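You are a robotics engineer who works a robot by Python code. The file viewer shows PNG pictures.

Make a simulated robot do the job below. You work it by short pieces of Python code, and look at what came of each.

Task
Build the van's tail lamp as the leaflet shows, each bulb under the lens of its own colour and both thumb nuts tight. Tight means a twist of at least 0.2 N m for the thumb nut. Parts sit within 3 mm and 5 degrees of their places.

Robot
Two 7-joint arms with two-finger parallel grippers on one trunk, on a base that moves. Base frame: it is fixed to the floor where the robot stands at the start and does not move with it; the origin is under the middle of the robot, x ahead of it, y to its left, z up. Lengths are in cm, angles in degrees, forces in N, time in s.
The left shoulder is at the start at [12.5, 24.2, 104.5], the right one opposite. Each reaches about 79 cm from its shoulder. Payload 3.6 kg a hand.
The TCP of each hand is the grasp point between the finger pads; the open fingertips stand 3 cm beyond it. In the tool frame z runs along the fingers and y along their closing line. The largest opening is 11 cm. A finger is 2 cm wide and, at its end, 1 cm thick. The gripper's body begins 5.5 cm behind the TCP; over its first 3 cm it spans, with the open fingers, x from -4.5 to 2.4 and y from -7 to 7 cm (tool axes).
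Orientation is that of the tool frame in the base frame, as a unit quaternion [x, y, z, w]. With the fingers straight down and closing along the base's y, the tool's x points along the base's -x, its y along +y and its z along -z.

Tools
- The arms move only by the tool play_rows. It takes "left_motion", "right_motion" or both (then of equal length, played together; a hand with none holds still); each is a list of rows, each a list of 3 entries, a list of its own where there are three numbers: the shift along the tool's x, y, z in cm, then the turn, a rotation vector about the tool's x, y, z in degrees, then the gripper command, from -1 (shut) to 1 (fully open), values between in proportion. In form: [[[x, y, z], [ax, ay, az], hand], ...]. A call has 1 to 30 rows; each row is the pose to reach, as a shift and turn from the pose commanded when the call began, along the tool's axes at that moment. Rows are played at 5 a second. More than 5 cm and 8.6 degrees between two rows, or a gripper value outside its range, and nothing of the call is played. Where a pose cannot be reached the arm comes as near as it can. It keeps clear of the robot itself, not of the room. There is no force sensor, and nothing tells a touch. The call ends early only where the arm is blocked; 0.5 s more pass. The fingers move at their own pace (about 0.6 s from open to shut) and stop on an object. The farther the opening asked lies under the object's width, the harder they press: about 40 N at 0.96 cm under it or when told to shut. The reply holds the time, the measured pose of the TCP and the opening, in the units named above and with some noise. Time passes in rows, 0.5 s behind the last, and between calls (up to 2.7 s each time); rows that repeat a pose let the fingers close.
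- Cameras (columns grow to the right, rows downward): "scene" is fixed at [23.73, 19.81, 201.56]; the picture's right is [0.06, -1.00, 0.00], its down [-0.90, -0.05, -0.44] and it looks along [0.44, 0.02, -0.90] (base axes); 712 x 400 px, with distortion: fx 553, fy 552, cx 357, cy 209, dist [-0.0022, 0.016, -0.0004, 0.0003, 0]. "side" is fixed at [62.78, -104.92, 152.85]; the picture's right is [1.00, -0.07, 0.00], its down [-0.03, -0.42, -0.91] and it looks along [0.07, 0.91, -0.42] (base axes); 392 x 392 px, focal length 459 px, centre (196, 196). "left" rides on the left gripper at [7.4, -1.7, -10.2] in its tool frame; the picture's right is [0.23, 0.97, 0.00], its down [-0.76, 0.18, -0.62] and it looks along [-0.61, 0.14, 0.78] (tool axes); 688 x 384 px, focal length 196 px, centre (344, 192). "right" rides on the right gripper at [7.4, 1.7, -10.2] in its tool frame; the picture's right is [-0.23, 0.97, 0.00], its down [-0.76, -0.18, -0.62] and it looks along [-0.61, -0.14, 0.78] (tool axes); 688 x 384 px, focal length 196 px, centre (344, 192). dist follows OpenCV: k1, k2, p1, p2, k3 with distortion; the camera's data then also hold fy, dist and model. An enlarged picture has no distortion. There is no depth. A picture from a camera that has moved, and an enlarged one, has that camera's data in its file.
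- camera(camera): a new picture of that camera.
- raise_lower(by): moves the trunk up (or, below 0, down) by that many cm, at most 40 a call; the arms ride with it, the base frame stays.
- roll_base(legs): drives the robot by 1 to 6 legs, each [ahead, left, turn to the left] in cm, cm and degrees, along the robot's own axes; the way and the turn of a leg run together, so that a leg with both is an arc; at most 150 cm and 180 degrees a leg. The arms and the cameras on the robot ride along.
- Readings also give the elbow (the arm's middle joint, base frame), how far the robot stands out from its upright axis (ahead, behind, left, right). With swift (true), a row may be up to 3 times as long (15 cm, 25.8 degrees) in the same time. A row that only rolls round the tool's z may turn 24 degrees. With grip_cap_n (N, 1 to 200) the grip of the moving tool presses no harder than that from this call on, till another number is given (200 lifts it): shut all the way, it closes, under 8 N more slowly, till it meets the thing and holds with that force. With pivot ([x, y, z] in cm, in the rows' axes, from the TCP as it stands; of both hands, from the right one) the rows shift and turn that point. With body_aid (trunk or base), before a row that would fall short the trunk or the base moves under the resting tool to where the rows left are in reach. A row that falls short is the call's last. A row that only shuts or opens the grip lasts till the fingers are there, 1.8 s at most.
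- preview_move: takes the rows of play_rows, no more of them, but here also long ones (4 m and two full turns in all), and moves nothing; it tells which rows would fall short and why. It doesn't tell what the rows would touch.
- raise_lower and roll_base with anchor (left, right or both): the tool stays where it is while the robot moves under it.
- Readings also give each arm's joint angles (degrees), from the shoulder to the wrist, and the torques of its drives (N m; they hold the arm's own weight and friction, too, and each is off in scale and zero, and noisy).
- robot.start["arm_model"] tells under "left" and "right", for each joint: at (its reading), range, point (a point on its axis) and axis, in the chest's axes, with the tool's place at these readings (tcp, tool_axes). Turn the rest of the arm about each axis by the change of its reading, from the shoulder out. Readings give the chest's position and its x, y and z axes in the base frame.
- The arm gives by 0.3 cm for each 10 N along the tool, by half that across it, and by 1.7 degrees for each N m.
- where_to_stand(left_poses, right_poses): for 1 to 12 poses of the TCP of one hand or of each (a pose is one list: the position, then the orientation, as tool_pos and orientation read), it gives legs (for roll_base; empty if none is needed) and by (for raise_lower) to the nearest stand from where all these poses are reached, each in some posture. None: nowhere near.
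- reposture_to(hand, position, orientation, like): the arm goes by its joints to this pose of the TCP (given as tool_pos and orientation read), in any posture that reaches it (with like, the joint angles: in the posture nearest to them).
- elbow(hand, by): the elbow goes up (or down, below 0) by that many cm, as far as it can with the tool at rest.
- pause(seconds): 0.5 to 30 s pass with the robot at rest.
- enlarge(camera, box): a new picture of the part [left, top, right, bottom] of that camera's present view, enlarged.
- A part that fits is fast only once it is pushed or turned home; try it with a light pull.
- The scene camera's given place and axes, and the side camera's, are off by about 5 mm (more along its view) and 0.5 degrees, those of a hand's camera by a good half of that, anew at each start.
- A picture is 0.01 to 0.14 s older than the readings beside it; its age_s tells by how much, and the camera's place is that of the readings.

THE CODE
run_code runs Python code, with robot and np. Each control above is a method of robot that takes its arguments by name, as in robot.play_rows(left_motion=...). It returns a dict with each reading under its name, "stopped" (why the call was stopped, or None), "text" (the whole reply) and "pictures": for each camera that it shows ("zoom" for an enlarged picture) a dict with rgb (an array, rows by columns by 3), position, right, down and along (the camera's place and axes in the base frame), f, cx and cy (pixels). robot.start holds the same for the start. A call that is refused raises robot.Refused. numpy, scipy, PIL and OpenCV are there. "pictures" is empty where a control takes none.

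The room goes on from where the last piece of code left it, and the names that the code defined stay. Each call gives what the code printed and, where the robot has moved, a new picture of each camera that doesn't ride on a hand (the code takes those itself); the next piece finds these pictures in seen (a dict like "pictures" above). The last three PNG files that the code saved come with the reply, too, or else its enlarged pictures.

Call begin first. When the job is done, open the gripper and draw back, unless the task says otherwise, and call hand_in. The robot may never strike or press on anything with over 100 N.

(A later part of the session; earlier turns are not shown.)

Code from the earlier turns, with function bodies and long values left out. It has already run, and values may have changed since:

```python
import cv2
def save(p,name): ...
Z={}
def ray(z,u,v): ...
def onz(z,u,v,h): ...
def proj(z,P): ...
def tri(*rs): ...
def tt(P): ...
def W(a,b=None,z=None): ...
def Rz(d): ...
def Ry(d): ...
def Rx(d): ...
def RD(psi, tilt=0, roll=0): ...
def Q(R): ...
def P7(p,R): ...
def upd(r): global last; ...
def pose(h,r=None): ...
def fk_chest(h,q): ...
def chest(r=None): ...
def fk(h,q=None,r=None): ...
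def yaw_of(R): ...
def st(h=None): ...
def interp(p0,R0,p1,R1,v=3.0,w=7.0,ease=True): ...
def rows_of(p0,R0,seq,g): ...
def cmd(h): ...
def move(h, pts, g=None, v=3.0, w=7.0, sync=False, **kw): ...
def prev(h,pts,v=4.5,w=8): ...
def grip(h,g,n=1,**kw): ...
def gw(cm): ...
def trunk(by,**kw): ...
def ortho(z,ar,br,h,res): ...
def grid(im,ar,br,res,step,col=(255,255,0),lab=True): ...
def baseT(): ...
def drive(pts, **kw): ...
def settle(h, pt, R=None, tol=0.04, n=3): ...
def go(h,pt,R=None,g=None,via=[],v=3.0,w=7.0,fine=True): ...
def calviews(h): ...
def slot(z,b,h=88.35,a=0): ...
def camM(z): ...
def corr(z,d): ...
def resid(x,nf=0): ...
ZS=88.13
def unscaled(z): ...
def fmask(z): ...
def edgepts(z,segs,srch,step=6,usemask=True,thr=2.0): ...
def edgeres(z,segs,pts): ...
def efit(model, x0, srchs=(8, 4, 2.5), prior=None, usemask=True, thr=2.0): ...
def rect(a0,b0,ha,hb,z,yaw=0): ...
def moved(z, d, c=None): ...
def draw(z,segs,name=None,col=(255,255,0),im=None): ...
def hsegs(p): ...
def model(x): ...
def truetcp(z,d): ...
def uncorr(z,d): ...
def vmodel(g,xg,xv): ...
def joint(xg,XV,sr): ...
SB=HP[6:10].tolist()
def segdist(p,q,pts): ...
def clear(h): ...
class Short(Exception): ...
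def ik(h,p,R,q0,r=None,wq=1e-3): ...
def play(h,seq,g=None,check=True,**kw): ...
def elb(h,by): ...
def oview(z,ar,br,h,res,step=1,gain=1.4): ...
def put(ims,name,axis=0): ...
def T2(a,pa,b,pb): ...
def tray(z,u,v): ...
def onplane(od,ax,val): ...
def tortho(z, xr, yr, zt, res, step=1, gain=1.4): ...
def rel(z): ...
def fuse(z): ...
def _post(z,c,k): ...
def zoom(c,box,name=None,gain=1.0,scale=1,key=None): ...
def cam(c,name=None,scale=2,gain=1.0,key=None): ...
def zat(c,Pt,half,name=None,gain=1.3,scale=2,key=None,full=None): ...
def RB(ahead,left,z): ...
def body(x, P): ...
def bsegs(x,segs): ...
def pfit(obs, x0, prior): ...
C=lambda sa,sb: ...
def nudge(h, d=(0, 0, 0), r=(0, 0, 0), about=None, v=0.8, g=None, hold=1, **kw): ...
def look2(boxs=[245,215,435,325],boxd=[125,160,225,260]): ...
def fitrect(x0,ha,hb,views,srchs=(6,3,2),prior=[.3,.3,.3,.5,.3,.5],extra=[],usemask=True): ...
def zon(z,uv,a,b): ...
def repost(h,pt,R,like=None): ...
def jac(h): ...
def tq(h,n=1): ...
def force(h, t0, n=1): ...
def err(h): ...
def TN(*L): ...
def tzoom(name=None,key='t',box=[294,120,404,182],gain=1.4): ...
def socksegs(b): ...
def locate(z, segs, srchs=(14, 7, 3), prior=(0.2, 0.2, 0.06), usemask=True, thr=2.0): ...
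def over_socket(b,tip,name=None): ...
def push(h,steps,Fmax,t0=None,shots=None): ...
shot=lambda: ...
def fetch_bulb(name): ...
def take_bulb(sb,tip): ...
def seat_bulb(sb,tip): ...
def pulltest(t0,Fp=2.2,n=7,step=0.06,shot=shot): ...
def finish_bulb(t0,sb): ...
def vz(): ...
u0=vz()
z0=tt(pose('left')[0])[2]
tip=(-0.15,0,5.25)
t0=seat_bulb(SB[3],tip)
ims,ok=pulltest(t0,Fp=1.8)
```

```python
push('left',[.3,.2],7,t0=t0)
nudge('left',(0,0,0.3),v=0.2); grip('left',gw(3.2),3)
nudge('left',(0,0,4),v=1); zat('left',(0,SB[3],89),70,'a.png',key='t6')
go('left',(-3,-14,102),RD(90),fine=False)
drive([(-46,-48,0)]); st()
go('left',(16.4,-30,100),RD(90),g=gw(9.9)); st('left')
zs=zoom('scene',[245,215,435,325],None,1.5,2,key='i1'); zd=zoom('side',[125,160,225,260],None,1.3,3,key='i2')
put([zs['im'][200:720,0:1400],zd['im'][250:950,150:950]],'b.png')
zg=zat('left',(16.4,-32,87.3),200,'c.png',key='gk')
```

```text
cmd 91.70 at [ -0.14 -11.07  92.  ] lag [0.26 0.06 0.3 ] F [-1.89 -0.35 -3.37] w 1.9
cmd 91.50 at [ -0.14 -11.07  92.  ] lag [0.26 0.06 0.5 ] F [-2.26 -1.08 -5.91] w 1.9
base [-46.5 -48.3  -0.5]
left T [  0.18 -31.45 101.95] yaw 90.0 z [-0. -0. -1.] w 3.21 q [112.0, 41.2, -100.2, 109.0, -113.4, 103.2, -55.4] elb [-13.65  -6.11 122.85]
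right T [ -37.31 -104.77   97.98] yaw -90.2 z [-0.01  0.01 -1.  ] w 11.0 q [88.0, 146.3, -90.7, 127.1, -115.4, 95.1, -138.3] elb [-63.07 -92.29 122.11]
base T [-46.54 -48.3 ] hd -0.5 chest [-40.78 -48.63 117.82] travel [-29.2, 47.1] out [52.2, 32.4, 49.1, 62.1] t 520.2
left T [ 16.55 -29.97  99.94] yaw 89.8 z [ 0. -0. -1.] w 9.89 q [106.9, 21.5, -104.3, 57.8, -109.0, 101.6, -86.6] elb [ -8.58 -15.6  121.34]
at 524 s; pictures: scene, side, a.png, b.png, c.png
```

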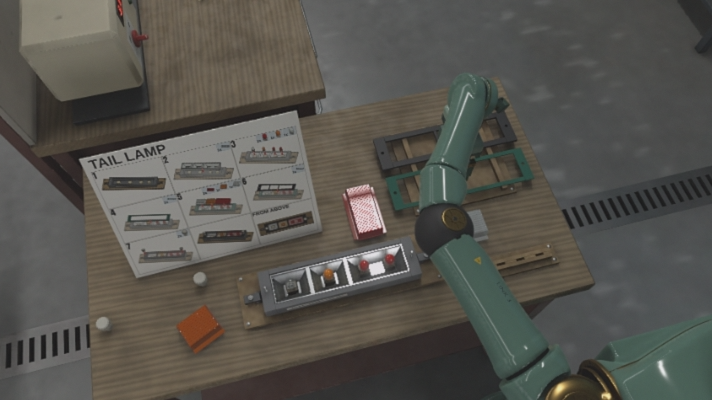

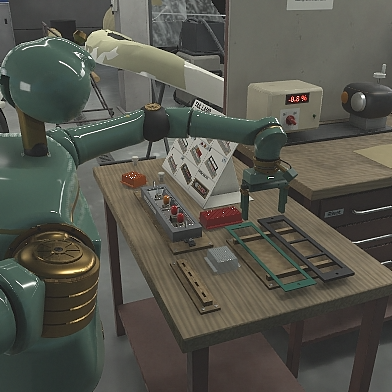

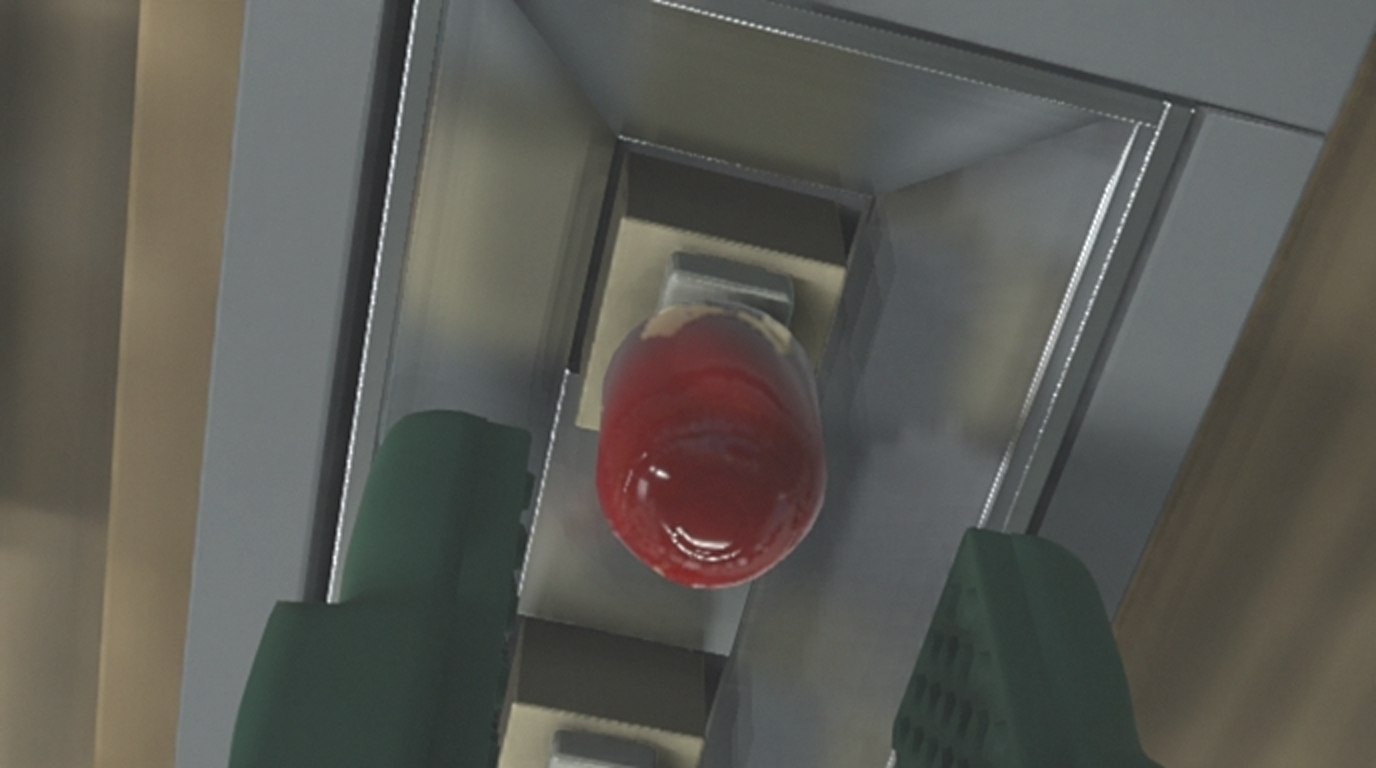

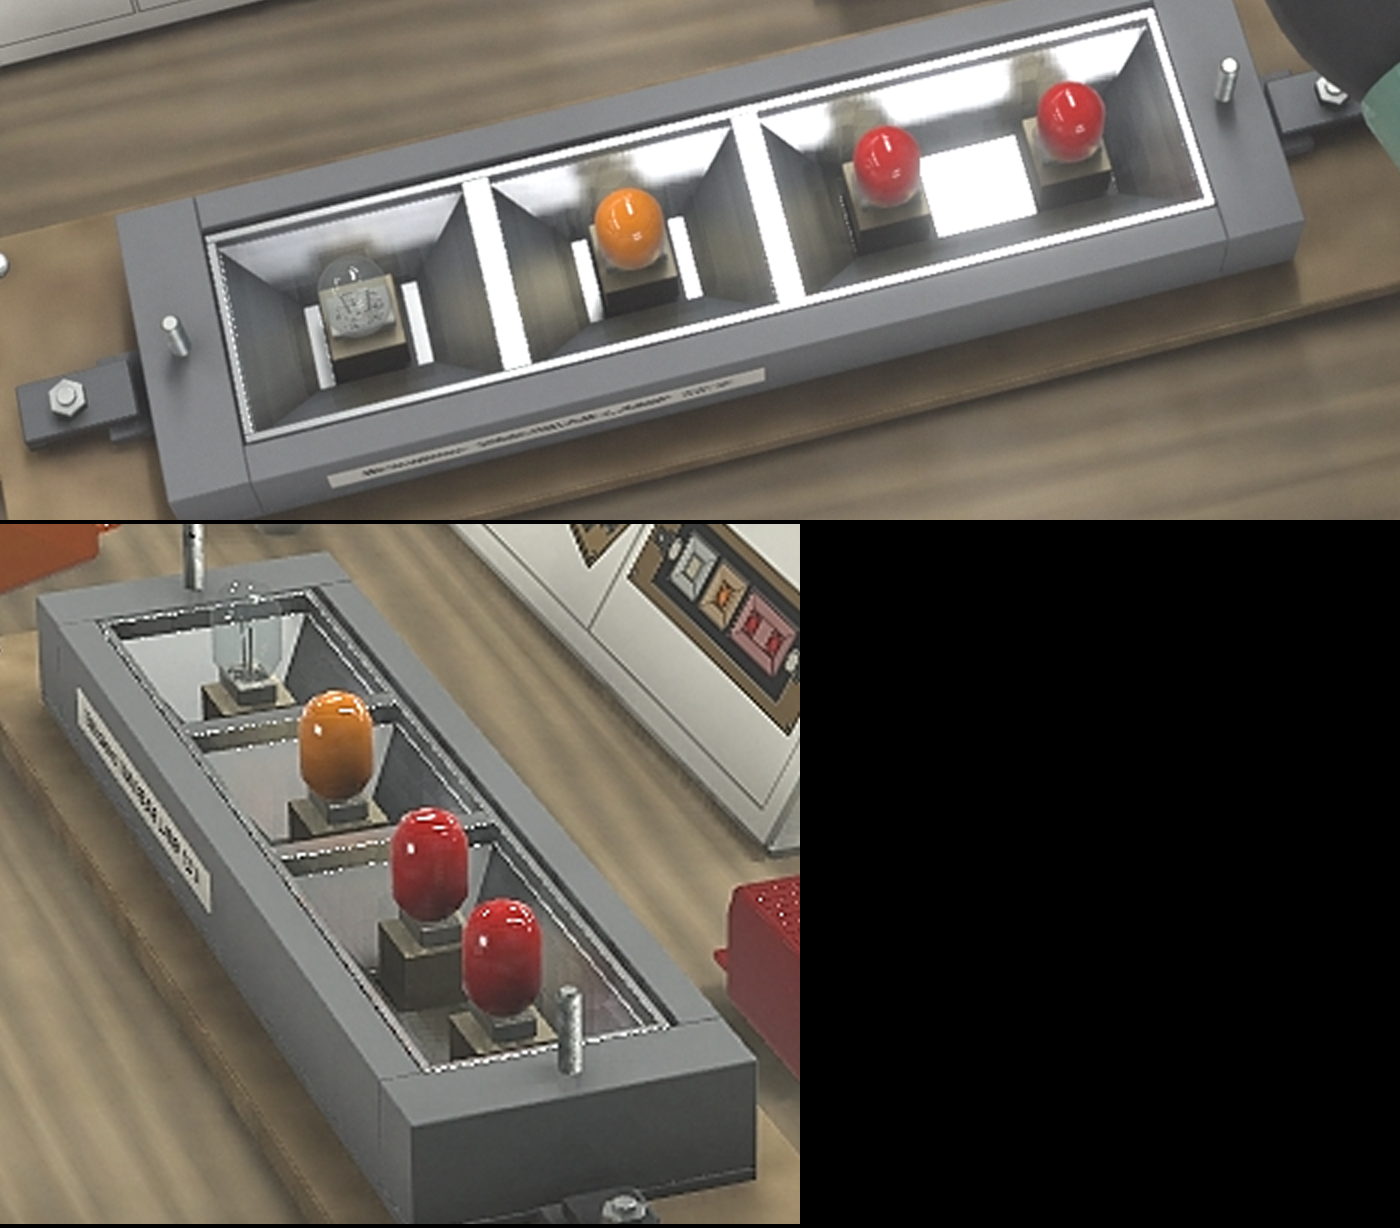

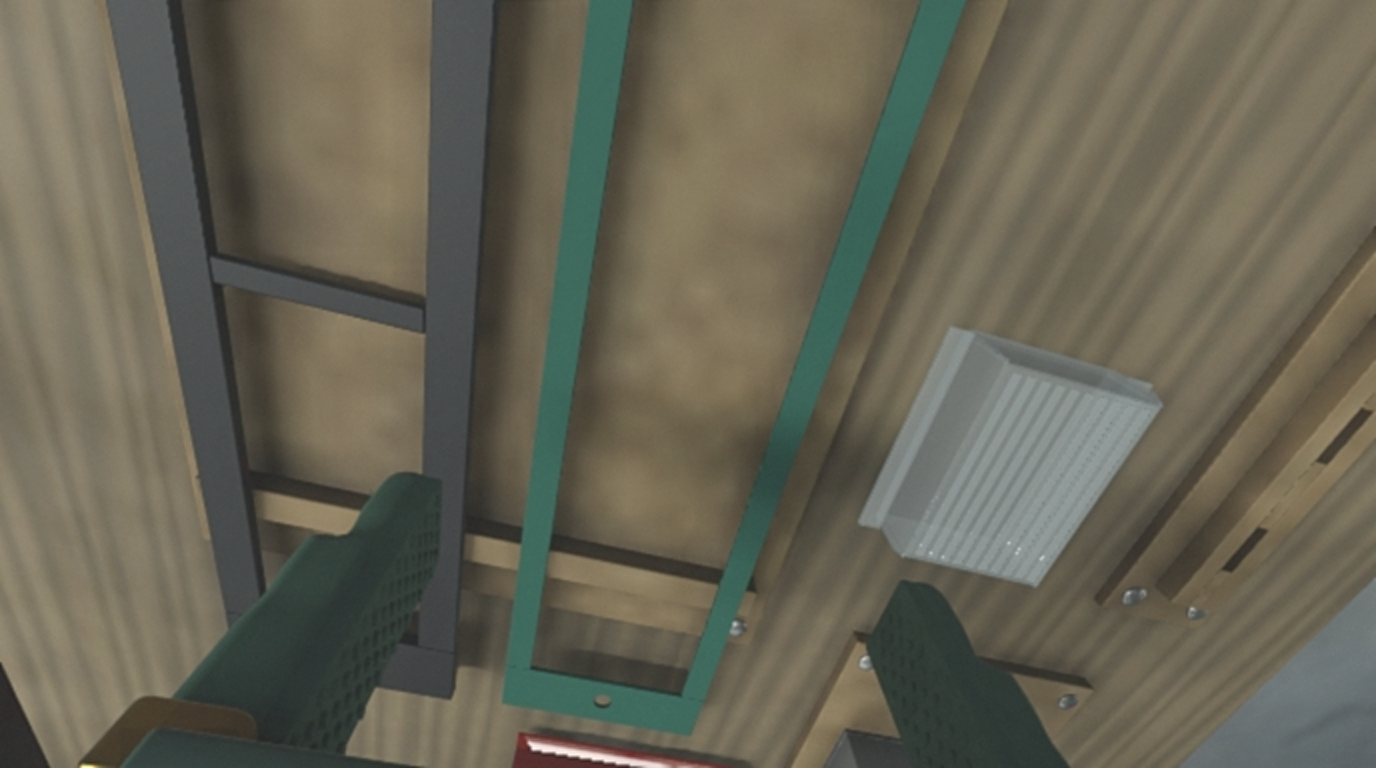

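```python
zs=zoom('scene',[360,100,560,225],None,1.6,2,key='g1'); zd=zoom('side',[215,200,345,310],None,1.3,3,key='g2')
def gsegs(x): return bsegs(x[:6],rect(0,0,x[6],x[7],0)+rect(0,0,x[8],x[9],0))
gx0=[16.39,-32.9,87.35,0,0,0,4.35,16.92,3.35,14.57]
pr=[.3,.3,.3,.02,.02,.5,.1,.1,.1,.1]
x,m,n=efit(lambda x:[(z,gsegs(x)) for z in (zg,Z['Gc'],Z['Gsc'])],gx0,(5,3,2),prior=pr,usemask=False); print('all',np.round(x,3),m,n); GX=x
pr=[.3,.3,.003,.002,.002,.5,.001,.001,.001,.001]
for z in (zg,Z['Gc'],Z['Gsc']):
    x,m,n=efit(lambda x:[(z,gsegs(x))],GX,(4,3,2),prior=pr,usemask=False); print(np.round(x[:6],3),m,n)
put([draw(zg,gsegs(GX),col=(255,0,0))[:,300:1100],draw(zd,gsegs(GX),col=(255,0,0))[150:1050,50:1050]],'a.png',1)
zz=zoom('side',[270,255,325,310],'b.png',1.4,3,key='g3')
```

```text
all [ 16.49 -32.95  87.12   0.     0.01  -0.1    4.41  16.96   3.37  14.68] 0.37767586879123627 646
[ 16.51 -32.75  87.12   0.     0.01  -0.07] 0.19376491957464737 208
[ 16.47 -32.95  87.12   0.     0.01  -0.05] 0.0694375612308491 299
[ 16.67 -32.53  87.12   0.     0.01  -0.02] 0.186435274837768 153
at 524 s; pictures: a.png, b.png
```

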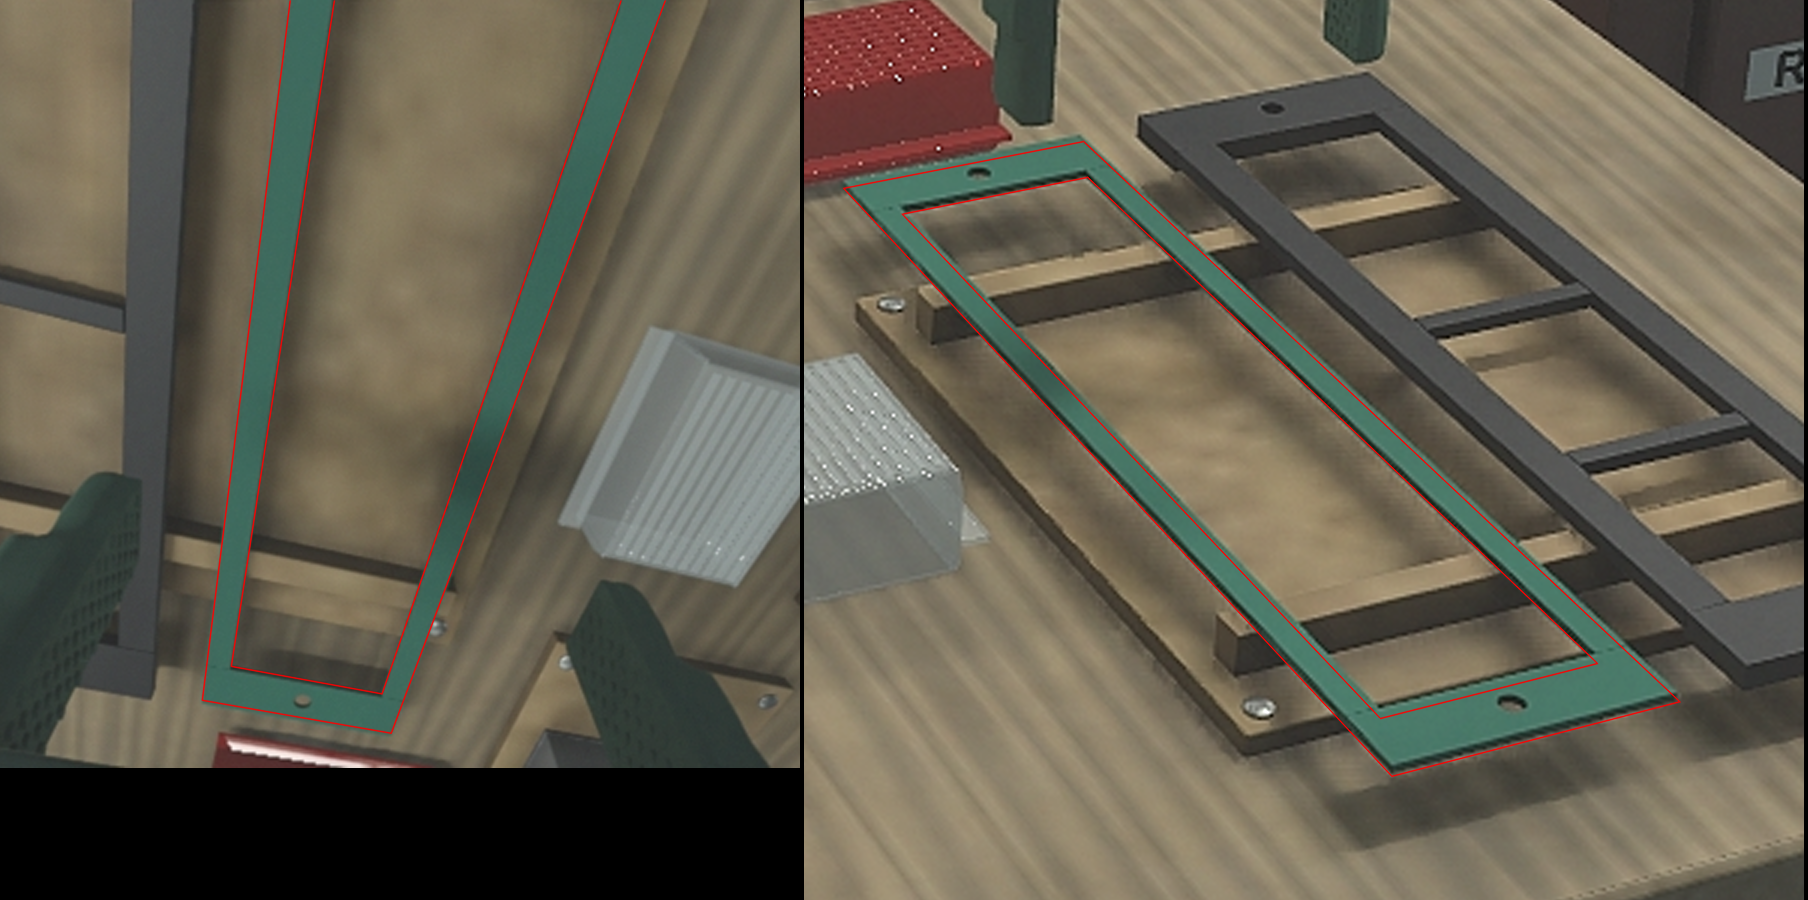

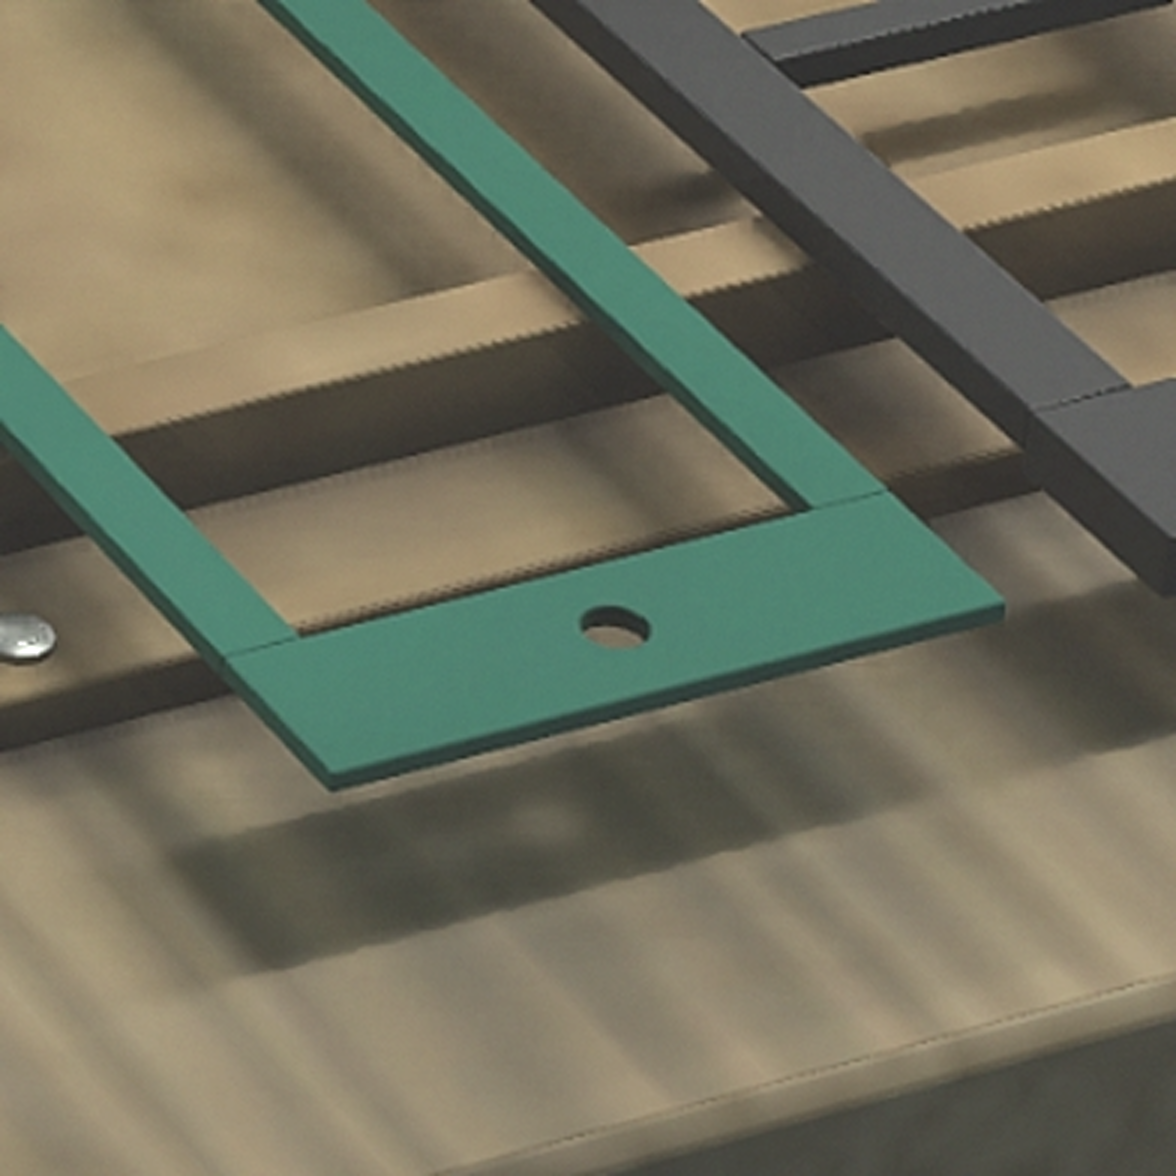

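```python
R=RD(89.95)
go('left',(16.45,-32.9,92.5),R,v=2.5)
zg=cam('left',key='gk0'); 
go('left',(16.45,-32.9,89.85),R,v=1); st('left')
zg=zoom('left',[220,60,480,205],'a.png',1.4,2,key='gk')
zd=zoom('side',[225,205,315,295],'b.png',1.3,3,key='g2')
put([tortho(zg,(-4,7),(-8,8),2.55,0.02)],'c.png')
```

```text
left T [ 16.66 -33.21  89.9 ] yaw 90.0 z [-0.01  0.   -1.  ] w 9.89 q [95.8, 15.1, -104.0, 50.7, -110.0, 92.0, -81.9] elb [ -7.65 -18.72 115.42]
at 529 s; pictures: scene, side, a.png, b.png, c.png
```

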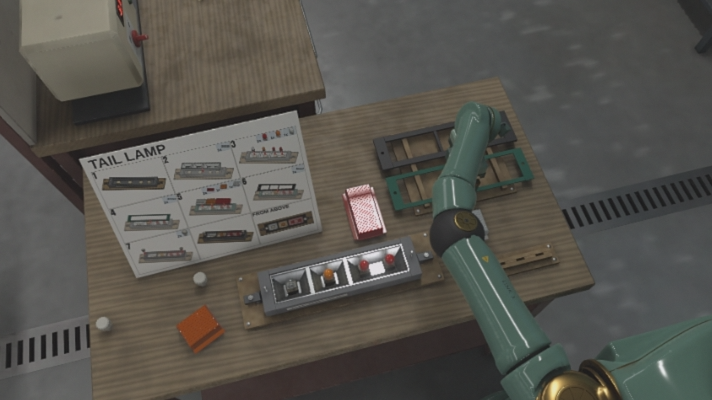

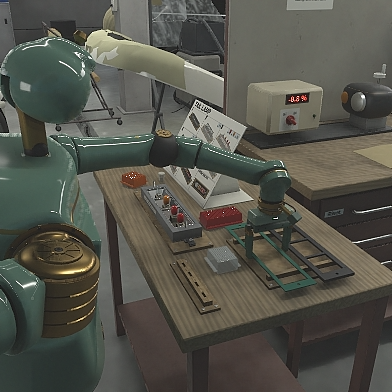

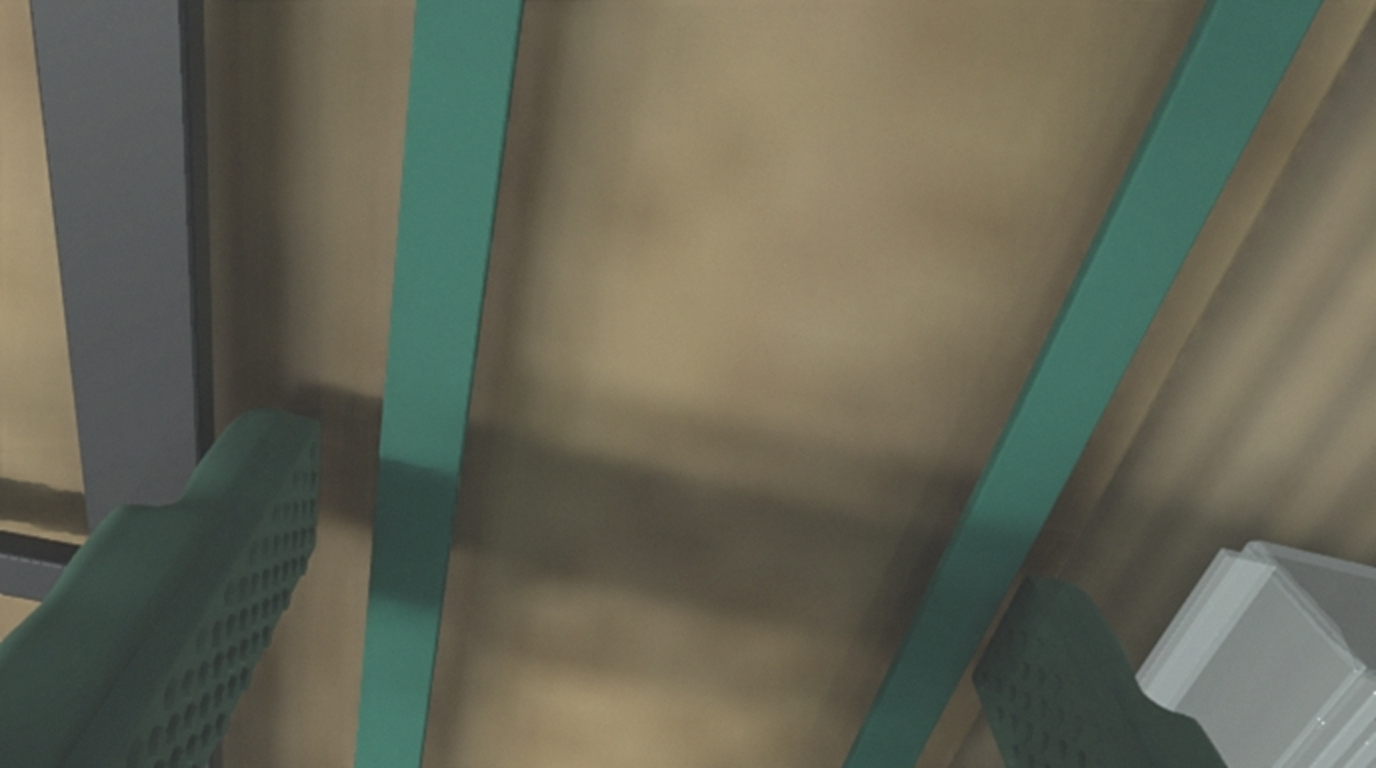

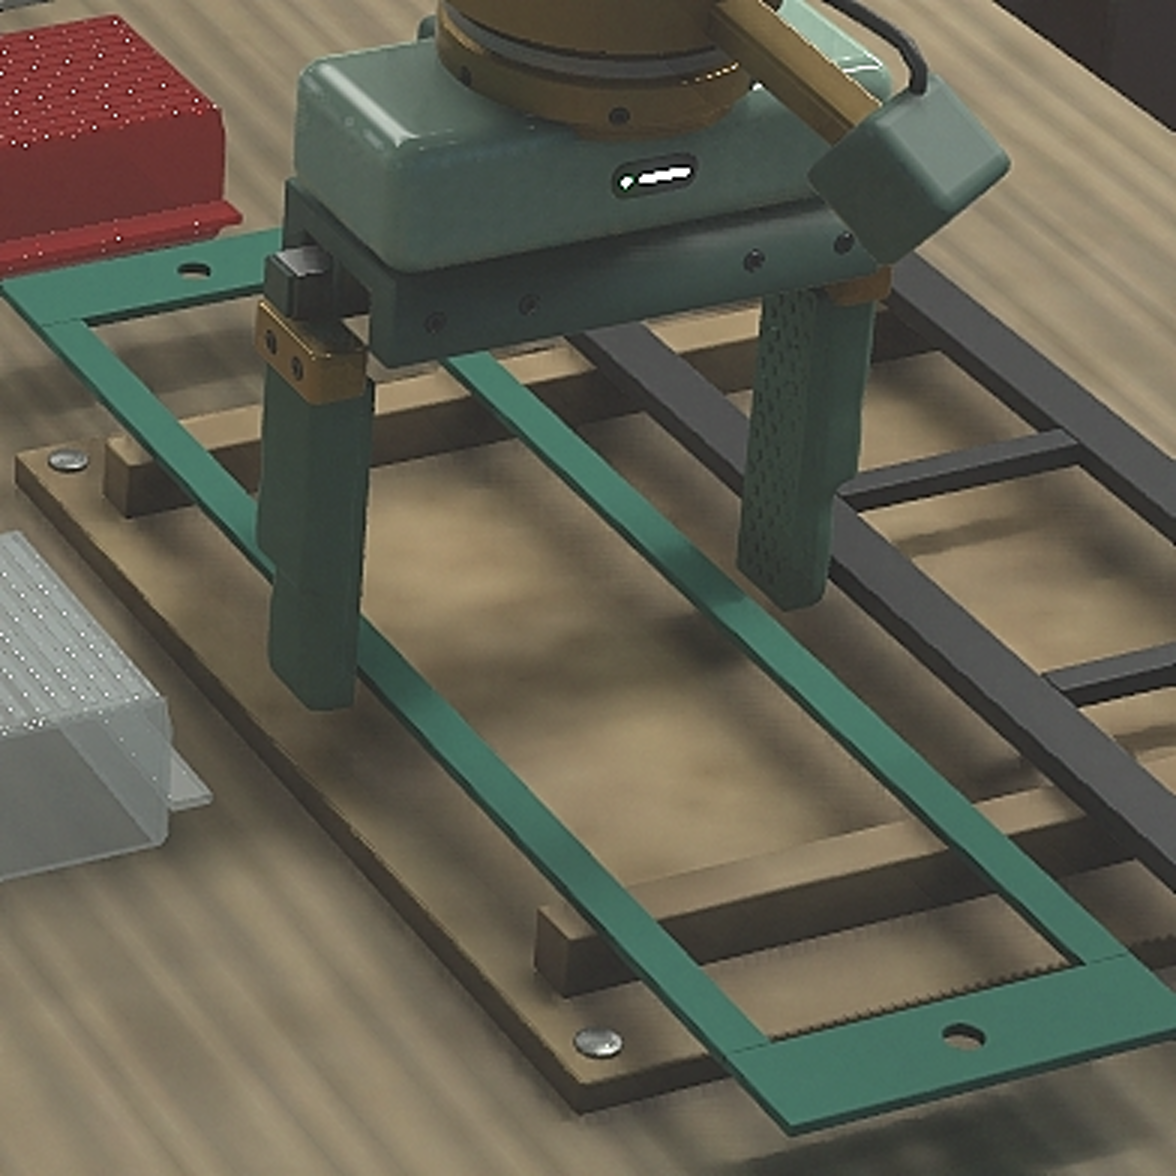

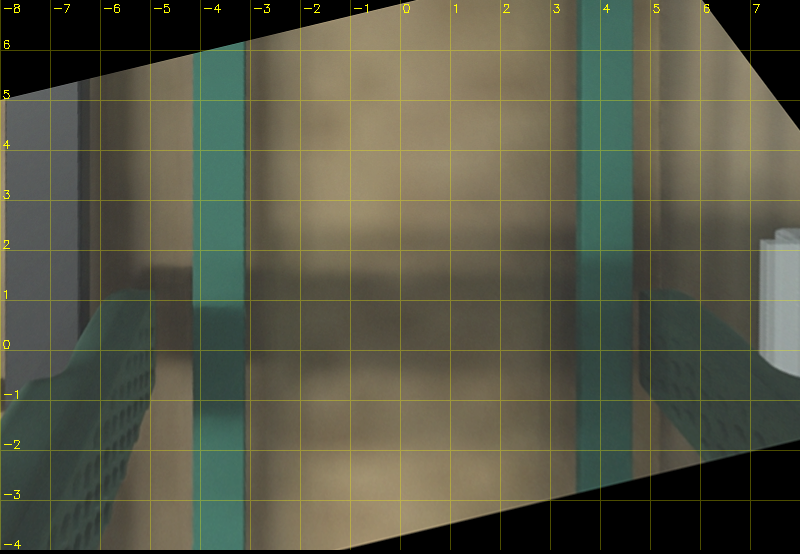

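```python
nudge('left',(-0.25,0.25,0),v=0.3); st('left')
zg=zoom('left',[220,60,480,205],None,1.4,2,key='gk'); im0=tortho(zg,(-3,5),(-6,6),2.55,0.02)
grip('left',gw(9.2),2,grip_cap_n=15); grip('left',-1,6); st('left')
zg=zoom('left',[220,60,480,205],None,1.4,2,key='gk'); im1=tortho(zg,(-3,5),(-6,6),2.55,0.02)
nudge('left',(0,0,0.6),v=0.2); nudge('left',(0,0,2.5),v=0.6); st('left')
zg=zoom('left',[220,60,480,205],None,1.4,2,key='gk'); im2=tortho(zg,(-3,5),(-6,6),2.55,0.02)
put([np.hstack([im0,im1]),im2],'a.png')
zd=zoom('side',[215,195,335,300],'b.png',1.3,3,key='g2')
```

```text
left T [ 16.29 -32.72  89.78] yaw 90.1 z [-0.01 -0.   -1.  ] w 9.89 q [95.8, 16.2, -104.0, 52.5, -110.2, 91.6, -81.0] elb [ -7.81 -18.2  115.17]
left T [ 16.32 -32.69  89.8 ] yaw 90.0 z [-0.01  0.   -1.  ] w 8.73 q [95.8, 15.9, -104.1, 52.1, -110.2, 91.8, -81.3] elb [ -8.11 -18.73 115.26]
left T [ 16.21 -32.72  93.02] yaw 90.2 z [-0.  0. -1.] w 8.73 q [99.4, 17.3, -104.2, 55.3, -109.9, 94.4, -80.9] elb [ -8.06 -18.2  117.21]
at 536 s; pictures: scene, side, a.png, b.png
```

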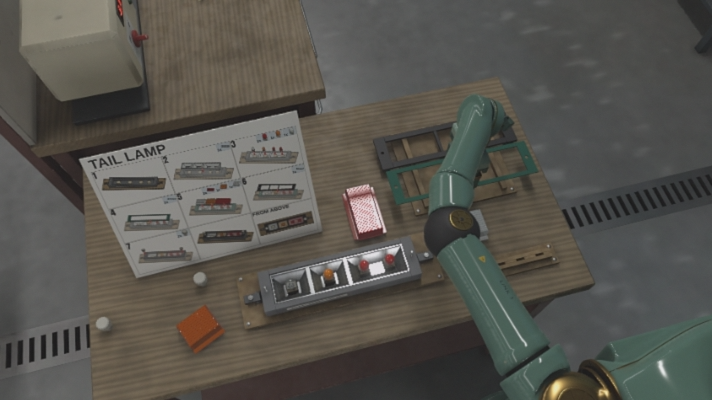

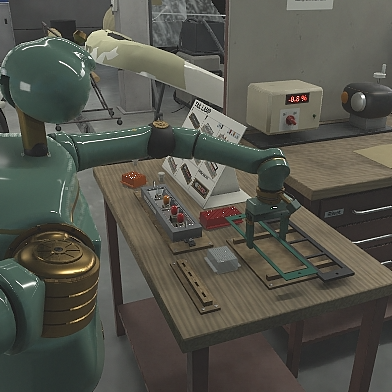

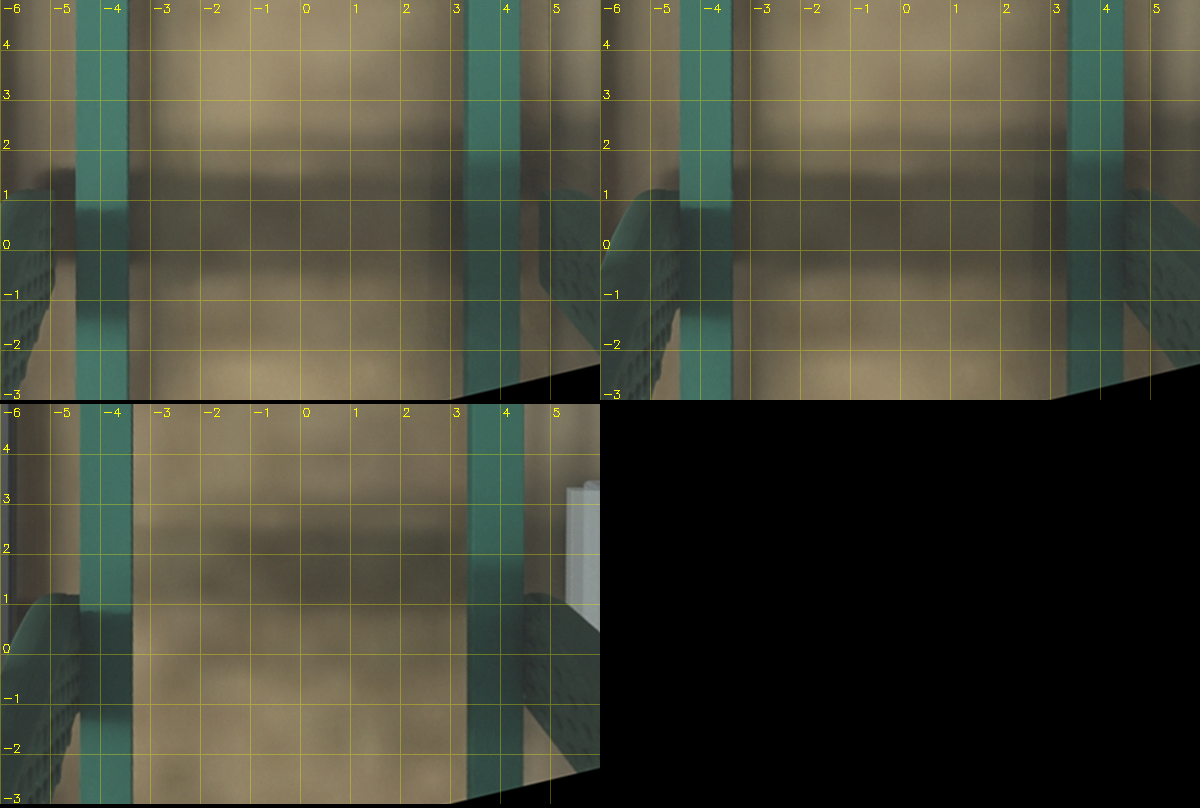

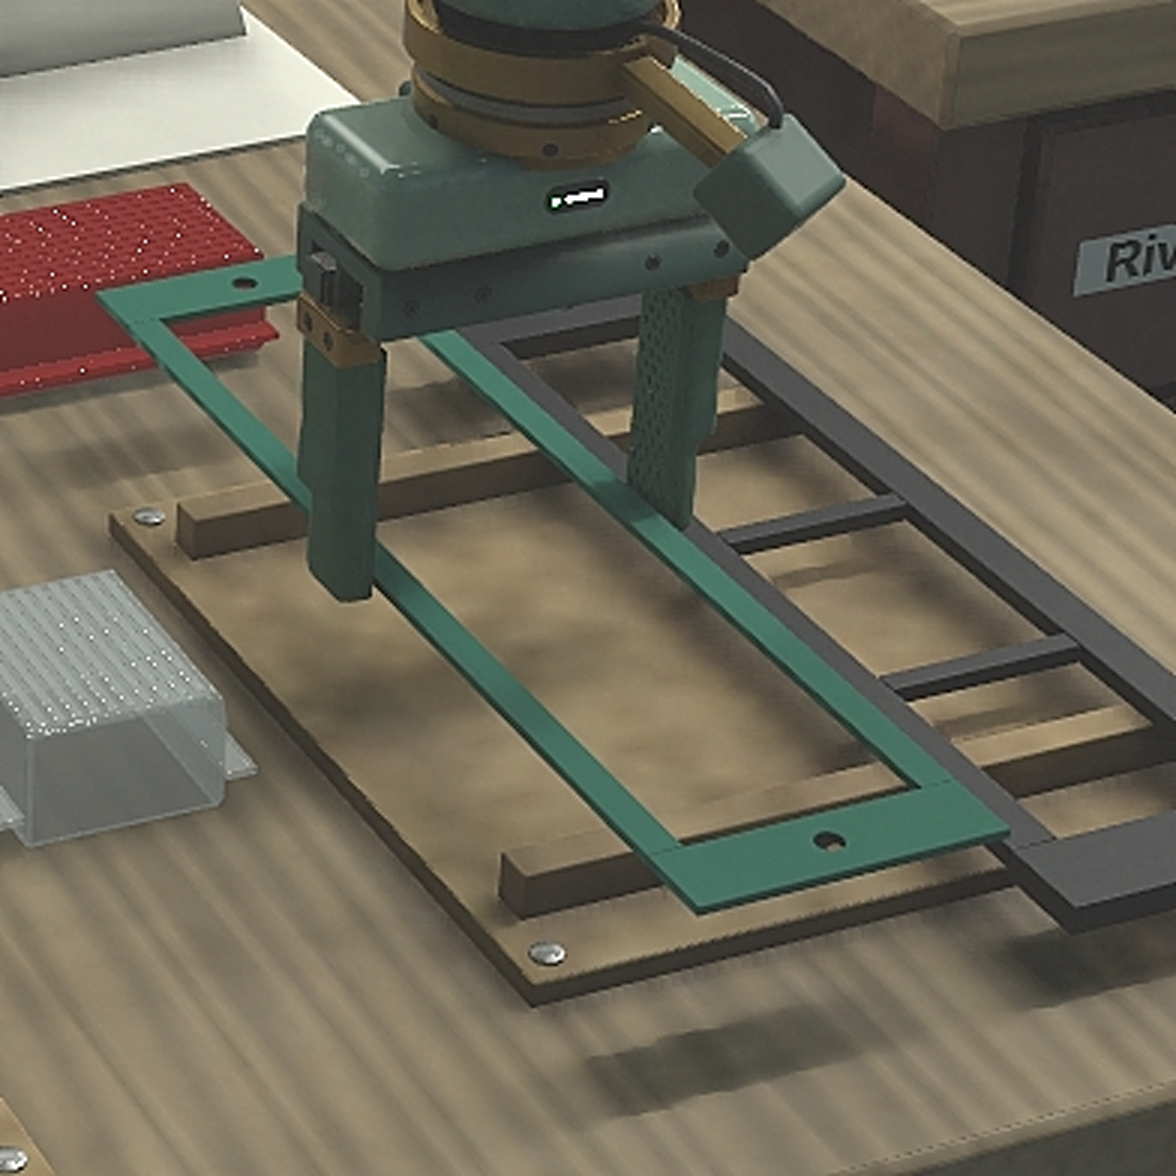

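```python
R=RD(90)
go('left',(0,0.15,94.9),R,via=[((16.3,-32.7,98),None),((0,-30,98),None),((0,0.15,98),None)],v=2); st('left')
upd(robot.pause(seconds=0.5))
def ends(k=1):
    zl=zat('scene',(0,15.74,91),42,None,1.6,1,key='eL'); zr=zat('scene',(0,-15.74,91),42,None,1.6,1,key='eR')
    sl=zat('side',(0,15.74,91),26,None,1.4,2,key='sL'); sr=zat('side',(0,-15.74,91),26,None,1.4,2,key='sR')
    return zl,zr,sl,sr
zl,zr,sl,sr=ends()
put([np.hstack([zl['im'],zr['im']])],'a.png'); put([sl['im'],sr['im']],'b.png',1)
```

```text
left T [ 0.02  0.05 94.93] yaw 89.6 z [ 0.  0. -1.] w 8.73 q [110.2, 75.6, -110.7, 92.3, -116.7, 96.2, -103.2] elb [-27.85   5.44 118.46]
at 545 s; pictures: scene, side, a.png, b.png
```

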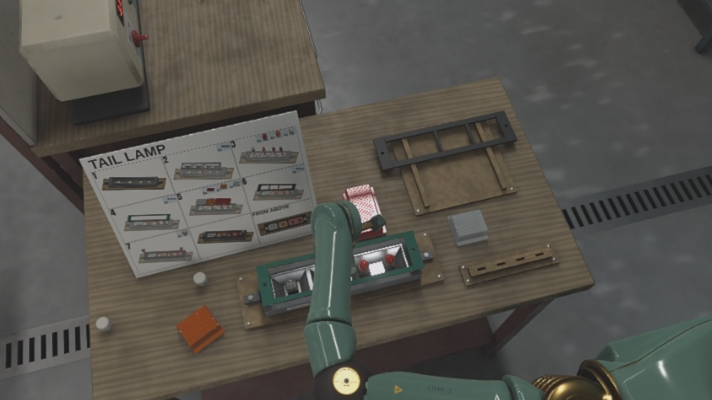

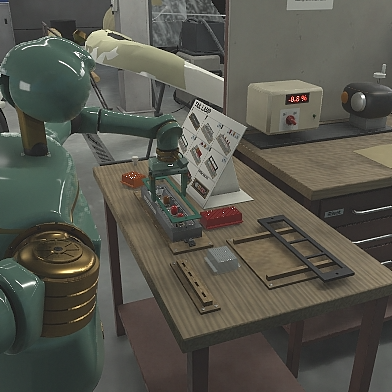

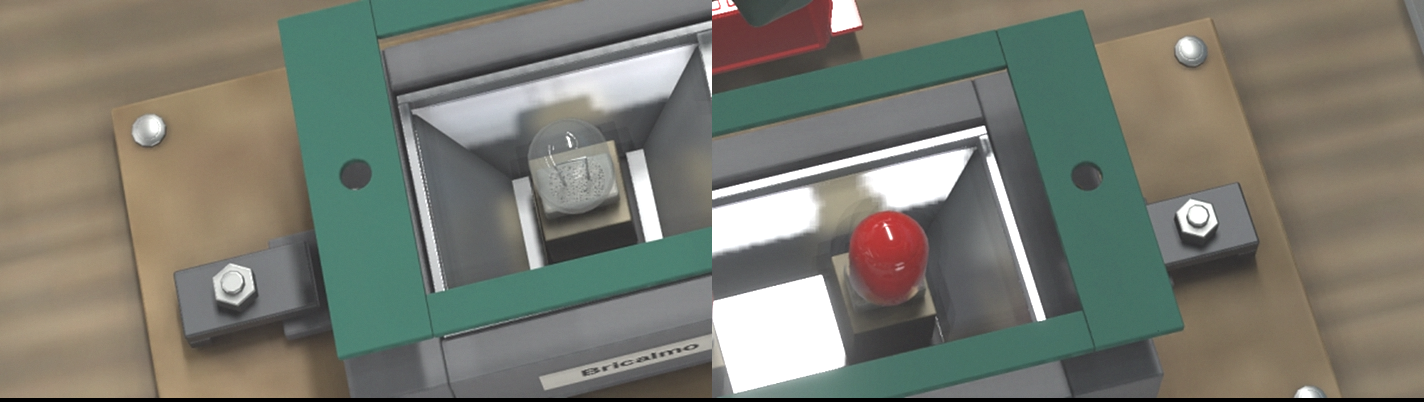

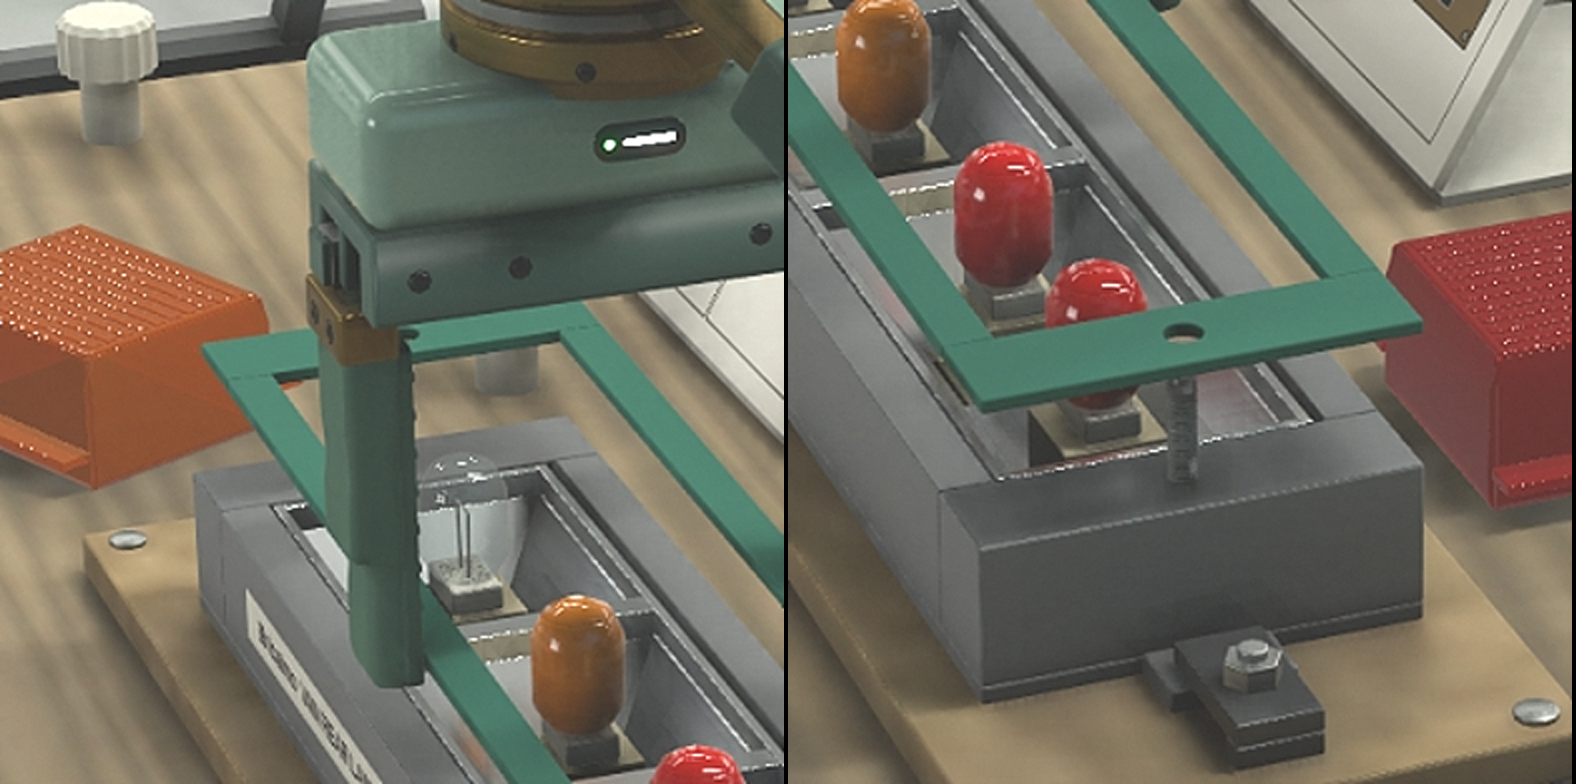

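```python
Hh=lambda sb:(lambda x:body(x,[0,sb*15.74,0]))
x,r=pfit([(zl,Hh(1),(356,175)),(zl,C(1,1),(279,21)),(zl,C(-1,1),(339,356)),(zr,Hh(-1),(375,176)),(zr,C(1,-1),(371,11)),(zr,C(-1,-1),(472,327)),
 (sl,C(-1,1),(203,344)),(sl,C(1,1),(583,303)),(sr,Hh(-1),(395,333)),(sr,C(-1,-1),(192,404)),(sr,C(1,-1),(633,323))],[0,0,92.4,0,0,0,4.37,16.92],[1,1,1,2,1,2,.1,.1])
print(np.round(x,3),r); print(body(x,[0,15.74,0]),body(x,[0,-15.74,0]))
print('studs',T2('Hc',(247,458),'Hsc',(343,127)),T2('Hc',(1156,238),'Hsc',(718,598)))
```

```text
[ 0.12 -0.24 92.45 -0.33  0.78 -0.68  4.39 16.93] [ 0.8 -1.7  0.4 -2.4 -0.8  0.4 -0.3  1.3 -0.3 -0.7 -0.   1.2  2.1  4.3 -5.5 -3.2 -0.6  1.8 -0.7 -4.7  2.7  2.6]
[ 0.31 15.5  92.36] [ -0.06 -15.98  92.54]
studs (array([ 0.02, 15.71, 91.53]), [0.0, 0.0]) (array([ -0.04, -15.76,  91.57]), [0.01, 0.01])
at 545 s; pictures: none, as the robot has not moved
```

```python
nudge('left',(-0.12,0.22,-0.5),(0.3,0,0.6),about=(0.12,-0.24,92.45),v=0.4); st('left')
def ends(z=91.5):
    zl=zat('scene',(0,15.74,z),42,None,1.9,2,key='eL'); zr=zat('scene',(0,-15.74,z),42,None,1.9,2,key='eR')
    sl=zat('side',(0,15.74,z),26,None,1.5,2,key='sL'); sr=zat('side',(0,-15.74,z),26,None,1.5,2,key='sR')
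    ims=[]
    for v,sb in((zl,1),(zr,-1),(sl,1),(sr,-1)):
        c=np.round(proj(v,W(0,sb*15.74,91.55))).astype(int); im=v['im'].copy()
        for dx,dy in((1,0),(-1,0),(0,1),(0,-1)): cv2.line(im,(int(c[0]+dx*50),int(c[1]+dy*50)),(int(c[0]+dx*70),int(c[1]+dy*70)),(255,0,0),1)
        ims.append(im[c[1]-175:c[1]+175,c[0]-175:c[0]+175]); v['c0']=c-175
    put(ims,'a.png',1)
    return zl,zr,sl,sr
zl,zr,sl,sr=ends()
```

```text
left T [-0.17  0.17 94.46] yaw 90.4 z [ 0.    0.01 -1.  ] w 8.73 q [109.7, 75.8, -110.8, 92.5, -117.2, 95.5, -101.9] elb [-28.32   5.62 118.49]
at 546 s; pictures: scene, side, a.png
```

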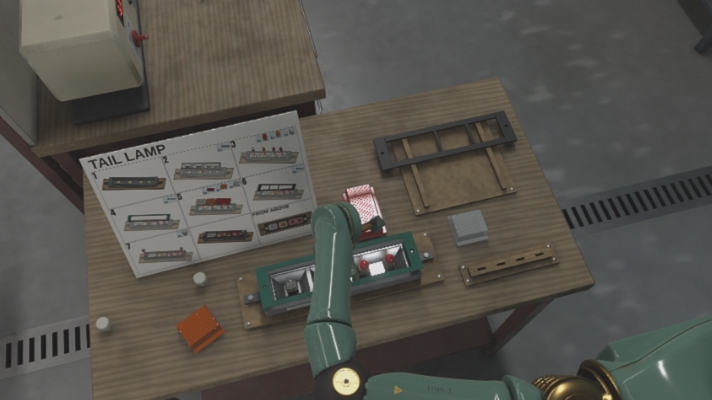

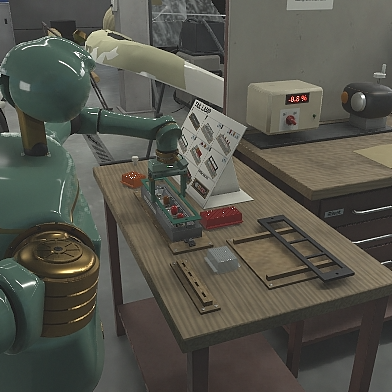

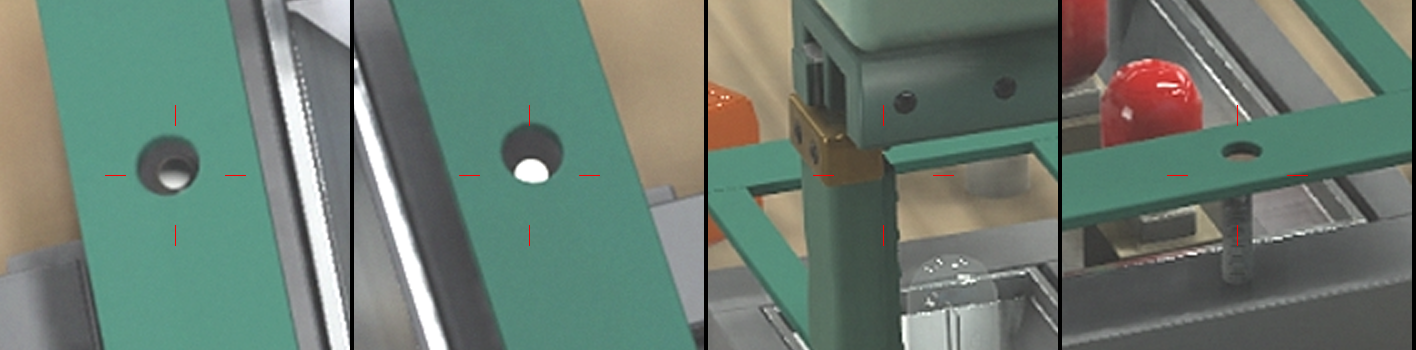

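```python
def holes(pl,pr,ps,pitch=0):
    P,e=tri(ray(zr,*(zr['c0']+pr)),ray(sr,*(sr['c0']+ps))); Pr=tt(P); Pl=tt(onz(zl,*(zl['c0']+pl),Pr[2]+pitch)); print('left',Pl,'right',Pr,e); return Pl,Pr
Pl,Pr=holes((168,166),(178,154),(179,151))
print('stud tops',tt(onz(zl,*(zl['c0']+(174,173)),91.55)),tt(onz(zr,*(zr['c0']+(178,174)),91.55)))
```

```text
left [-0.05 15.75 92.06] right [  0.08 -15.76  92.06] [0.0, 0.0]
stud tops [ 0.02 15.74 91.55] [ -0.   -15.79  91.55]
at 546 s; pictures: none, as the robot has not moved
```

```python
nudge('left',(0,0,-0.15),(0,0,-0.25),v=0.2); t0=tq('left',2)
push('left',[.3,.4],4,t0=t0)
zl,zr,sl,sr=ends(); st('left')
```

```text
cmd 93.95 at [-0.1   0.13 93.95] lag [ 0.02 -0.23 -0.  ] F [ 0.24 -0.23 -0.65] w 8.73
cmd 93.55 at [-0.2   0.28 93.54] lag [-0.08 -0.08 -0.01] F [ 0.18  0.19 -0.58] w 8.73
left T [-0.2   0.28 93.54] yaw 89.8 z [ 0.    0.01 -1.  ] w 8.73 q [108.4, 75.6, -110.8, 92.2, -116.8, 93.8, -101.8] elb [-27.86   5.3  118.37]
at 550 s; pictures: scene, side, a.png
```

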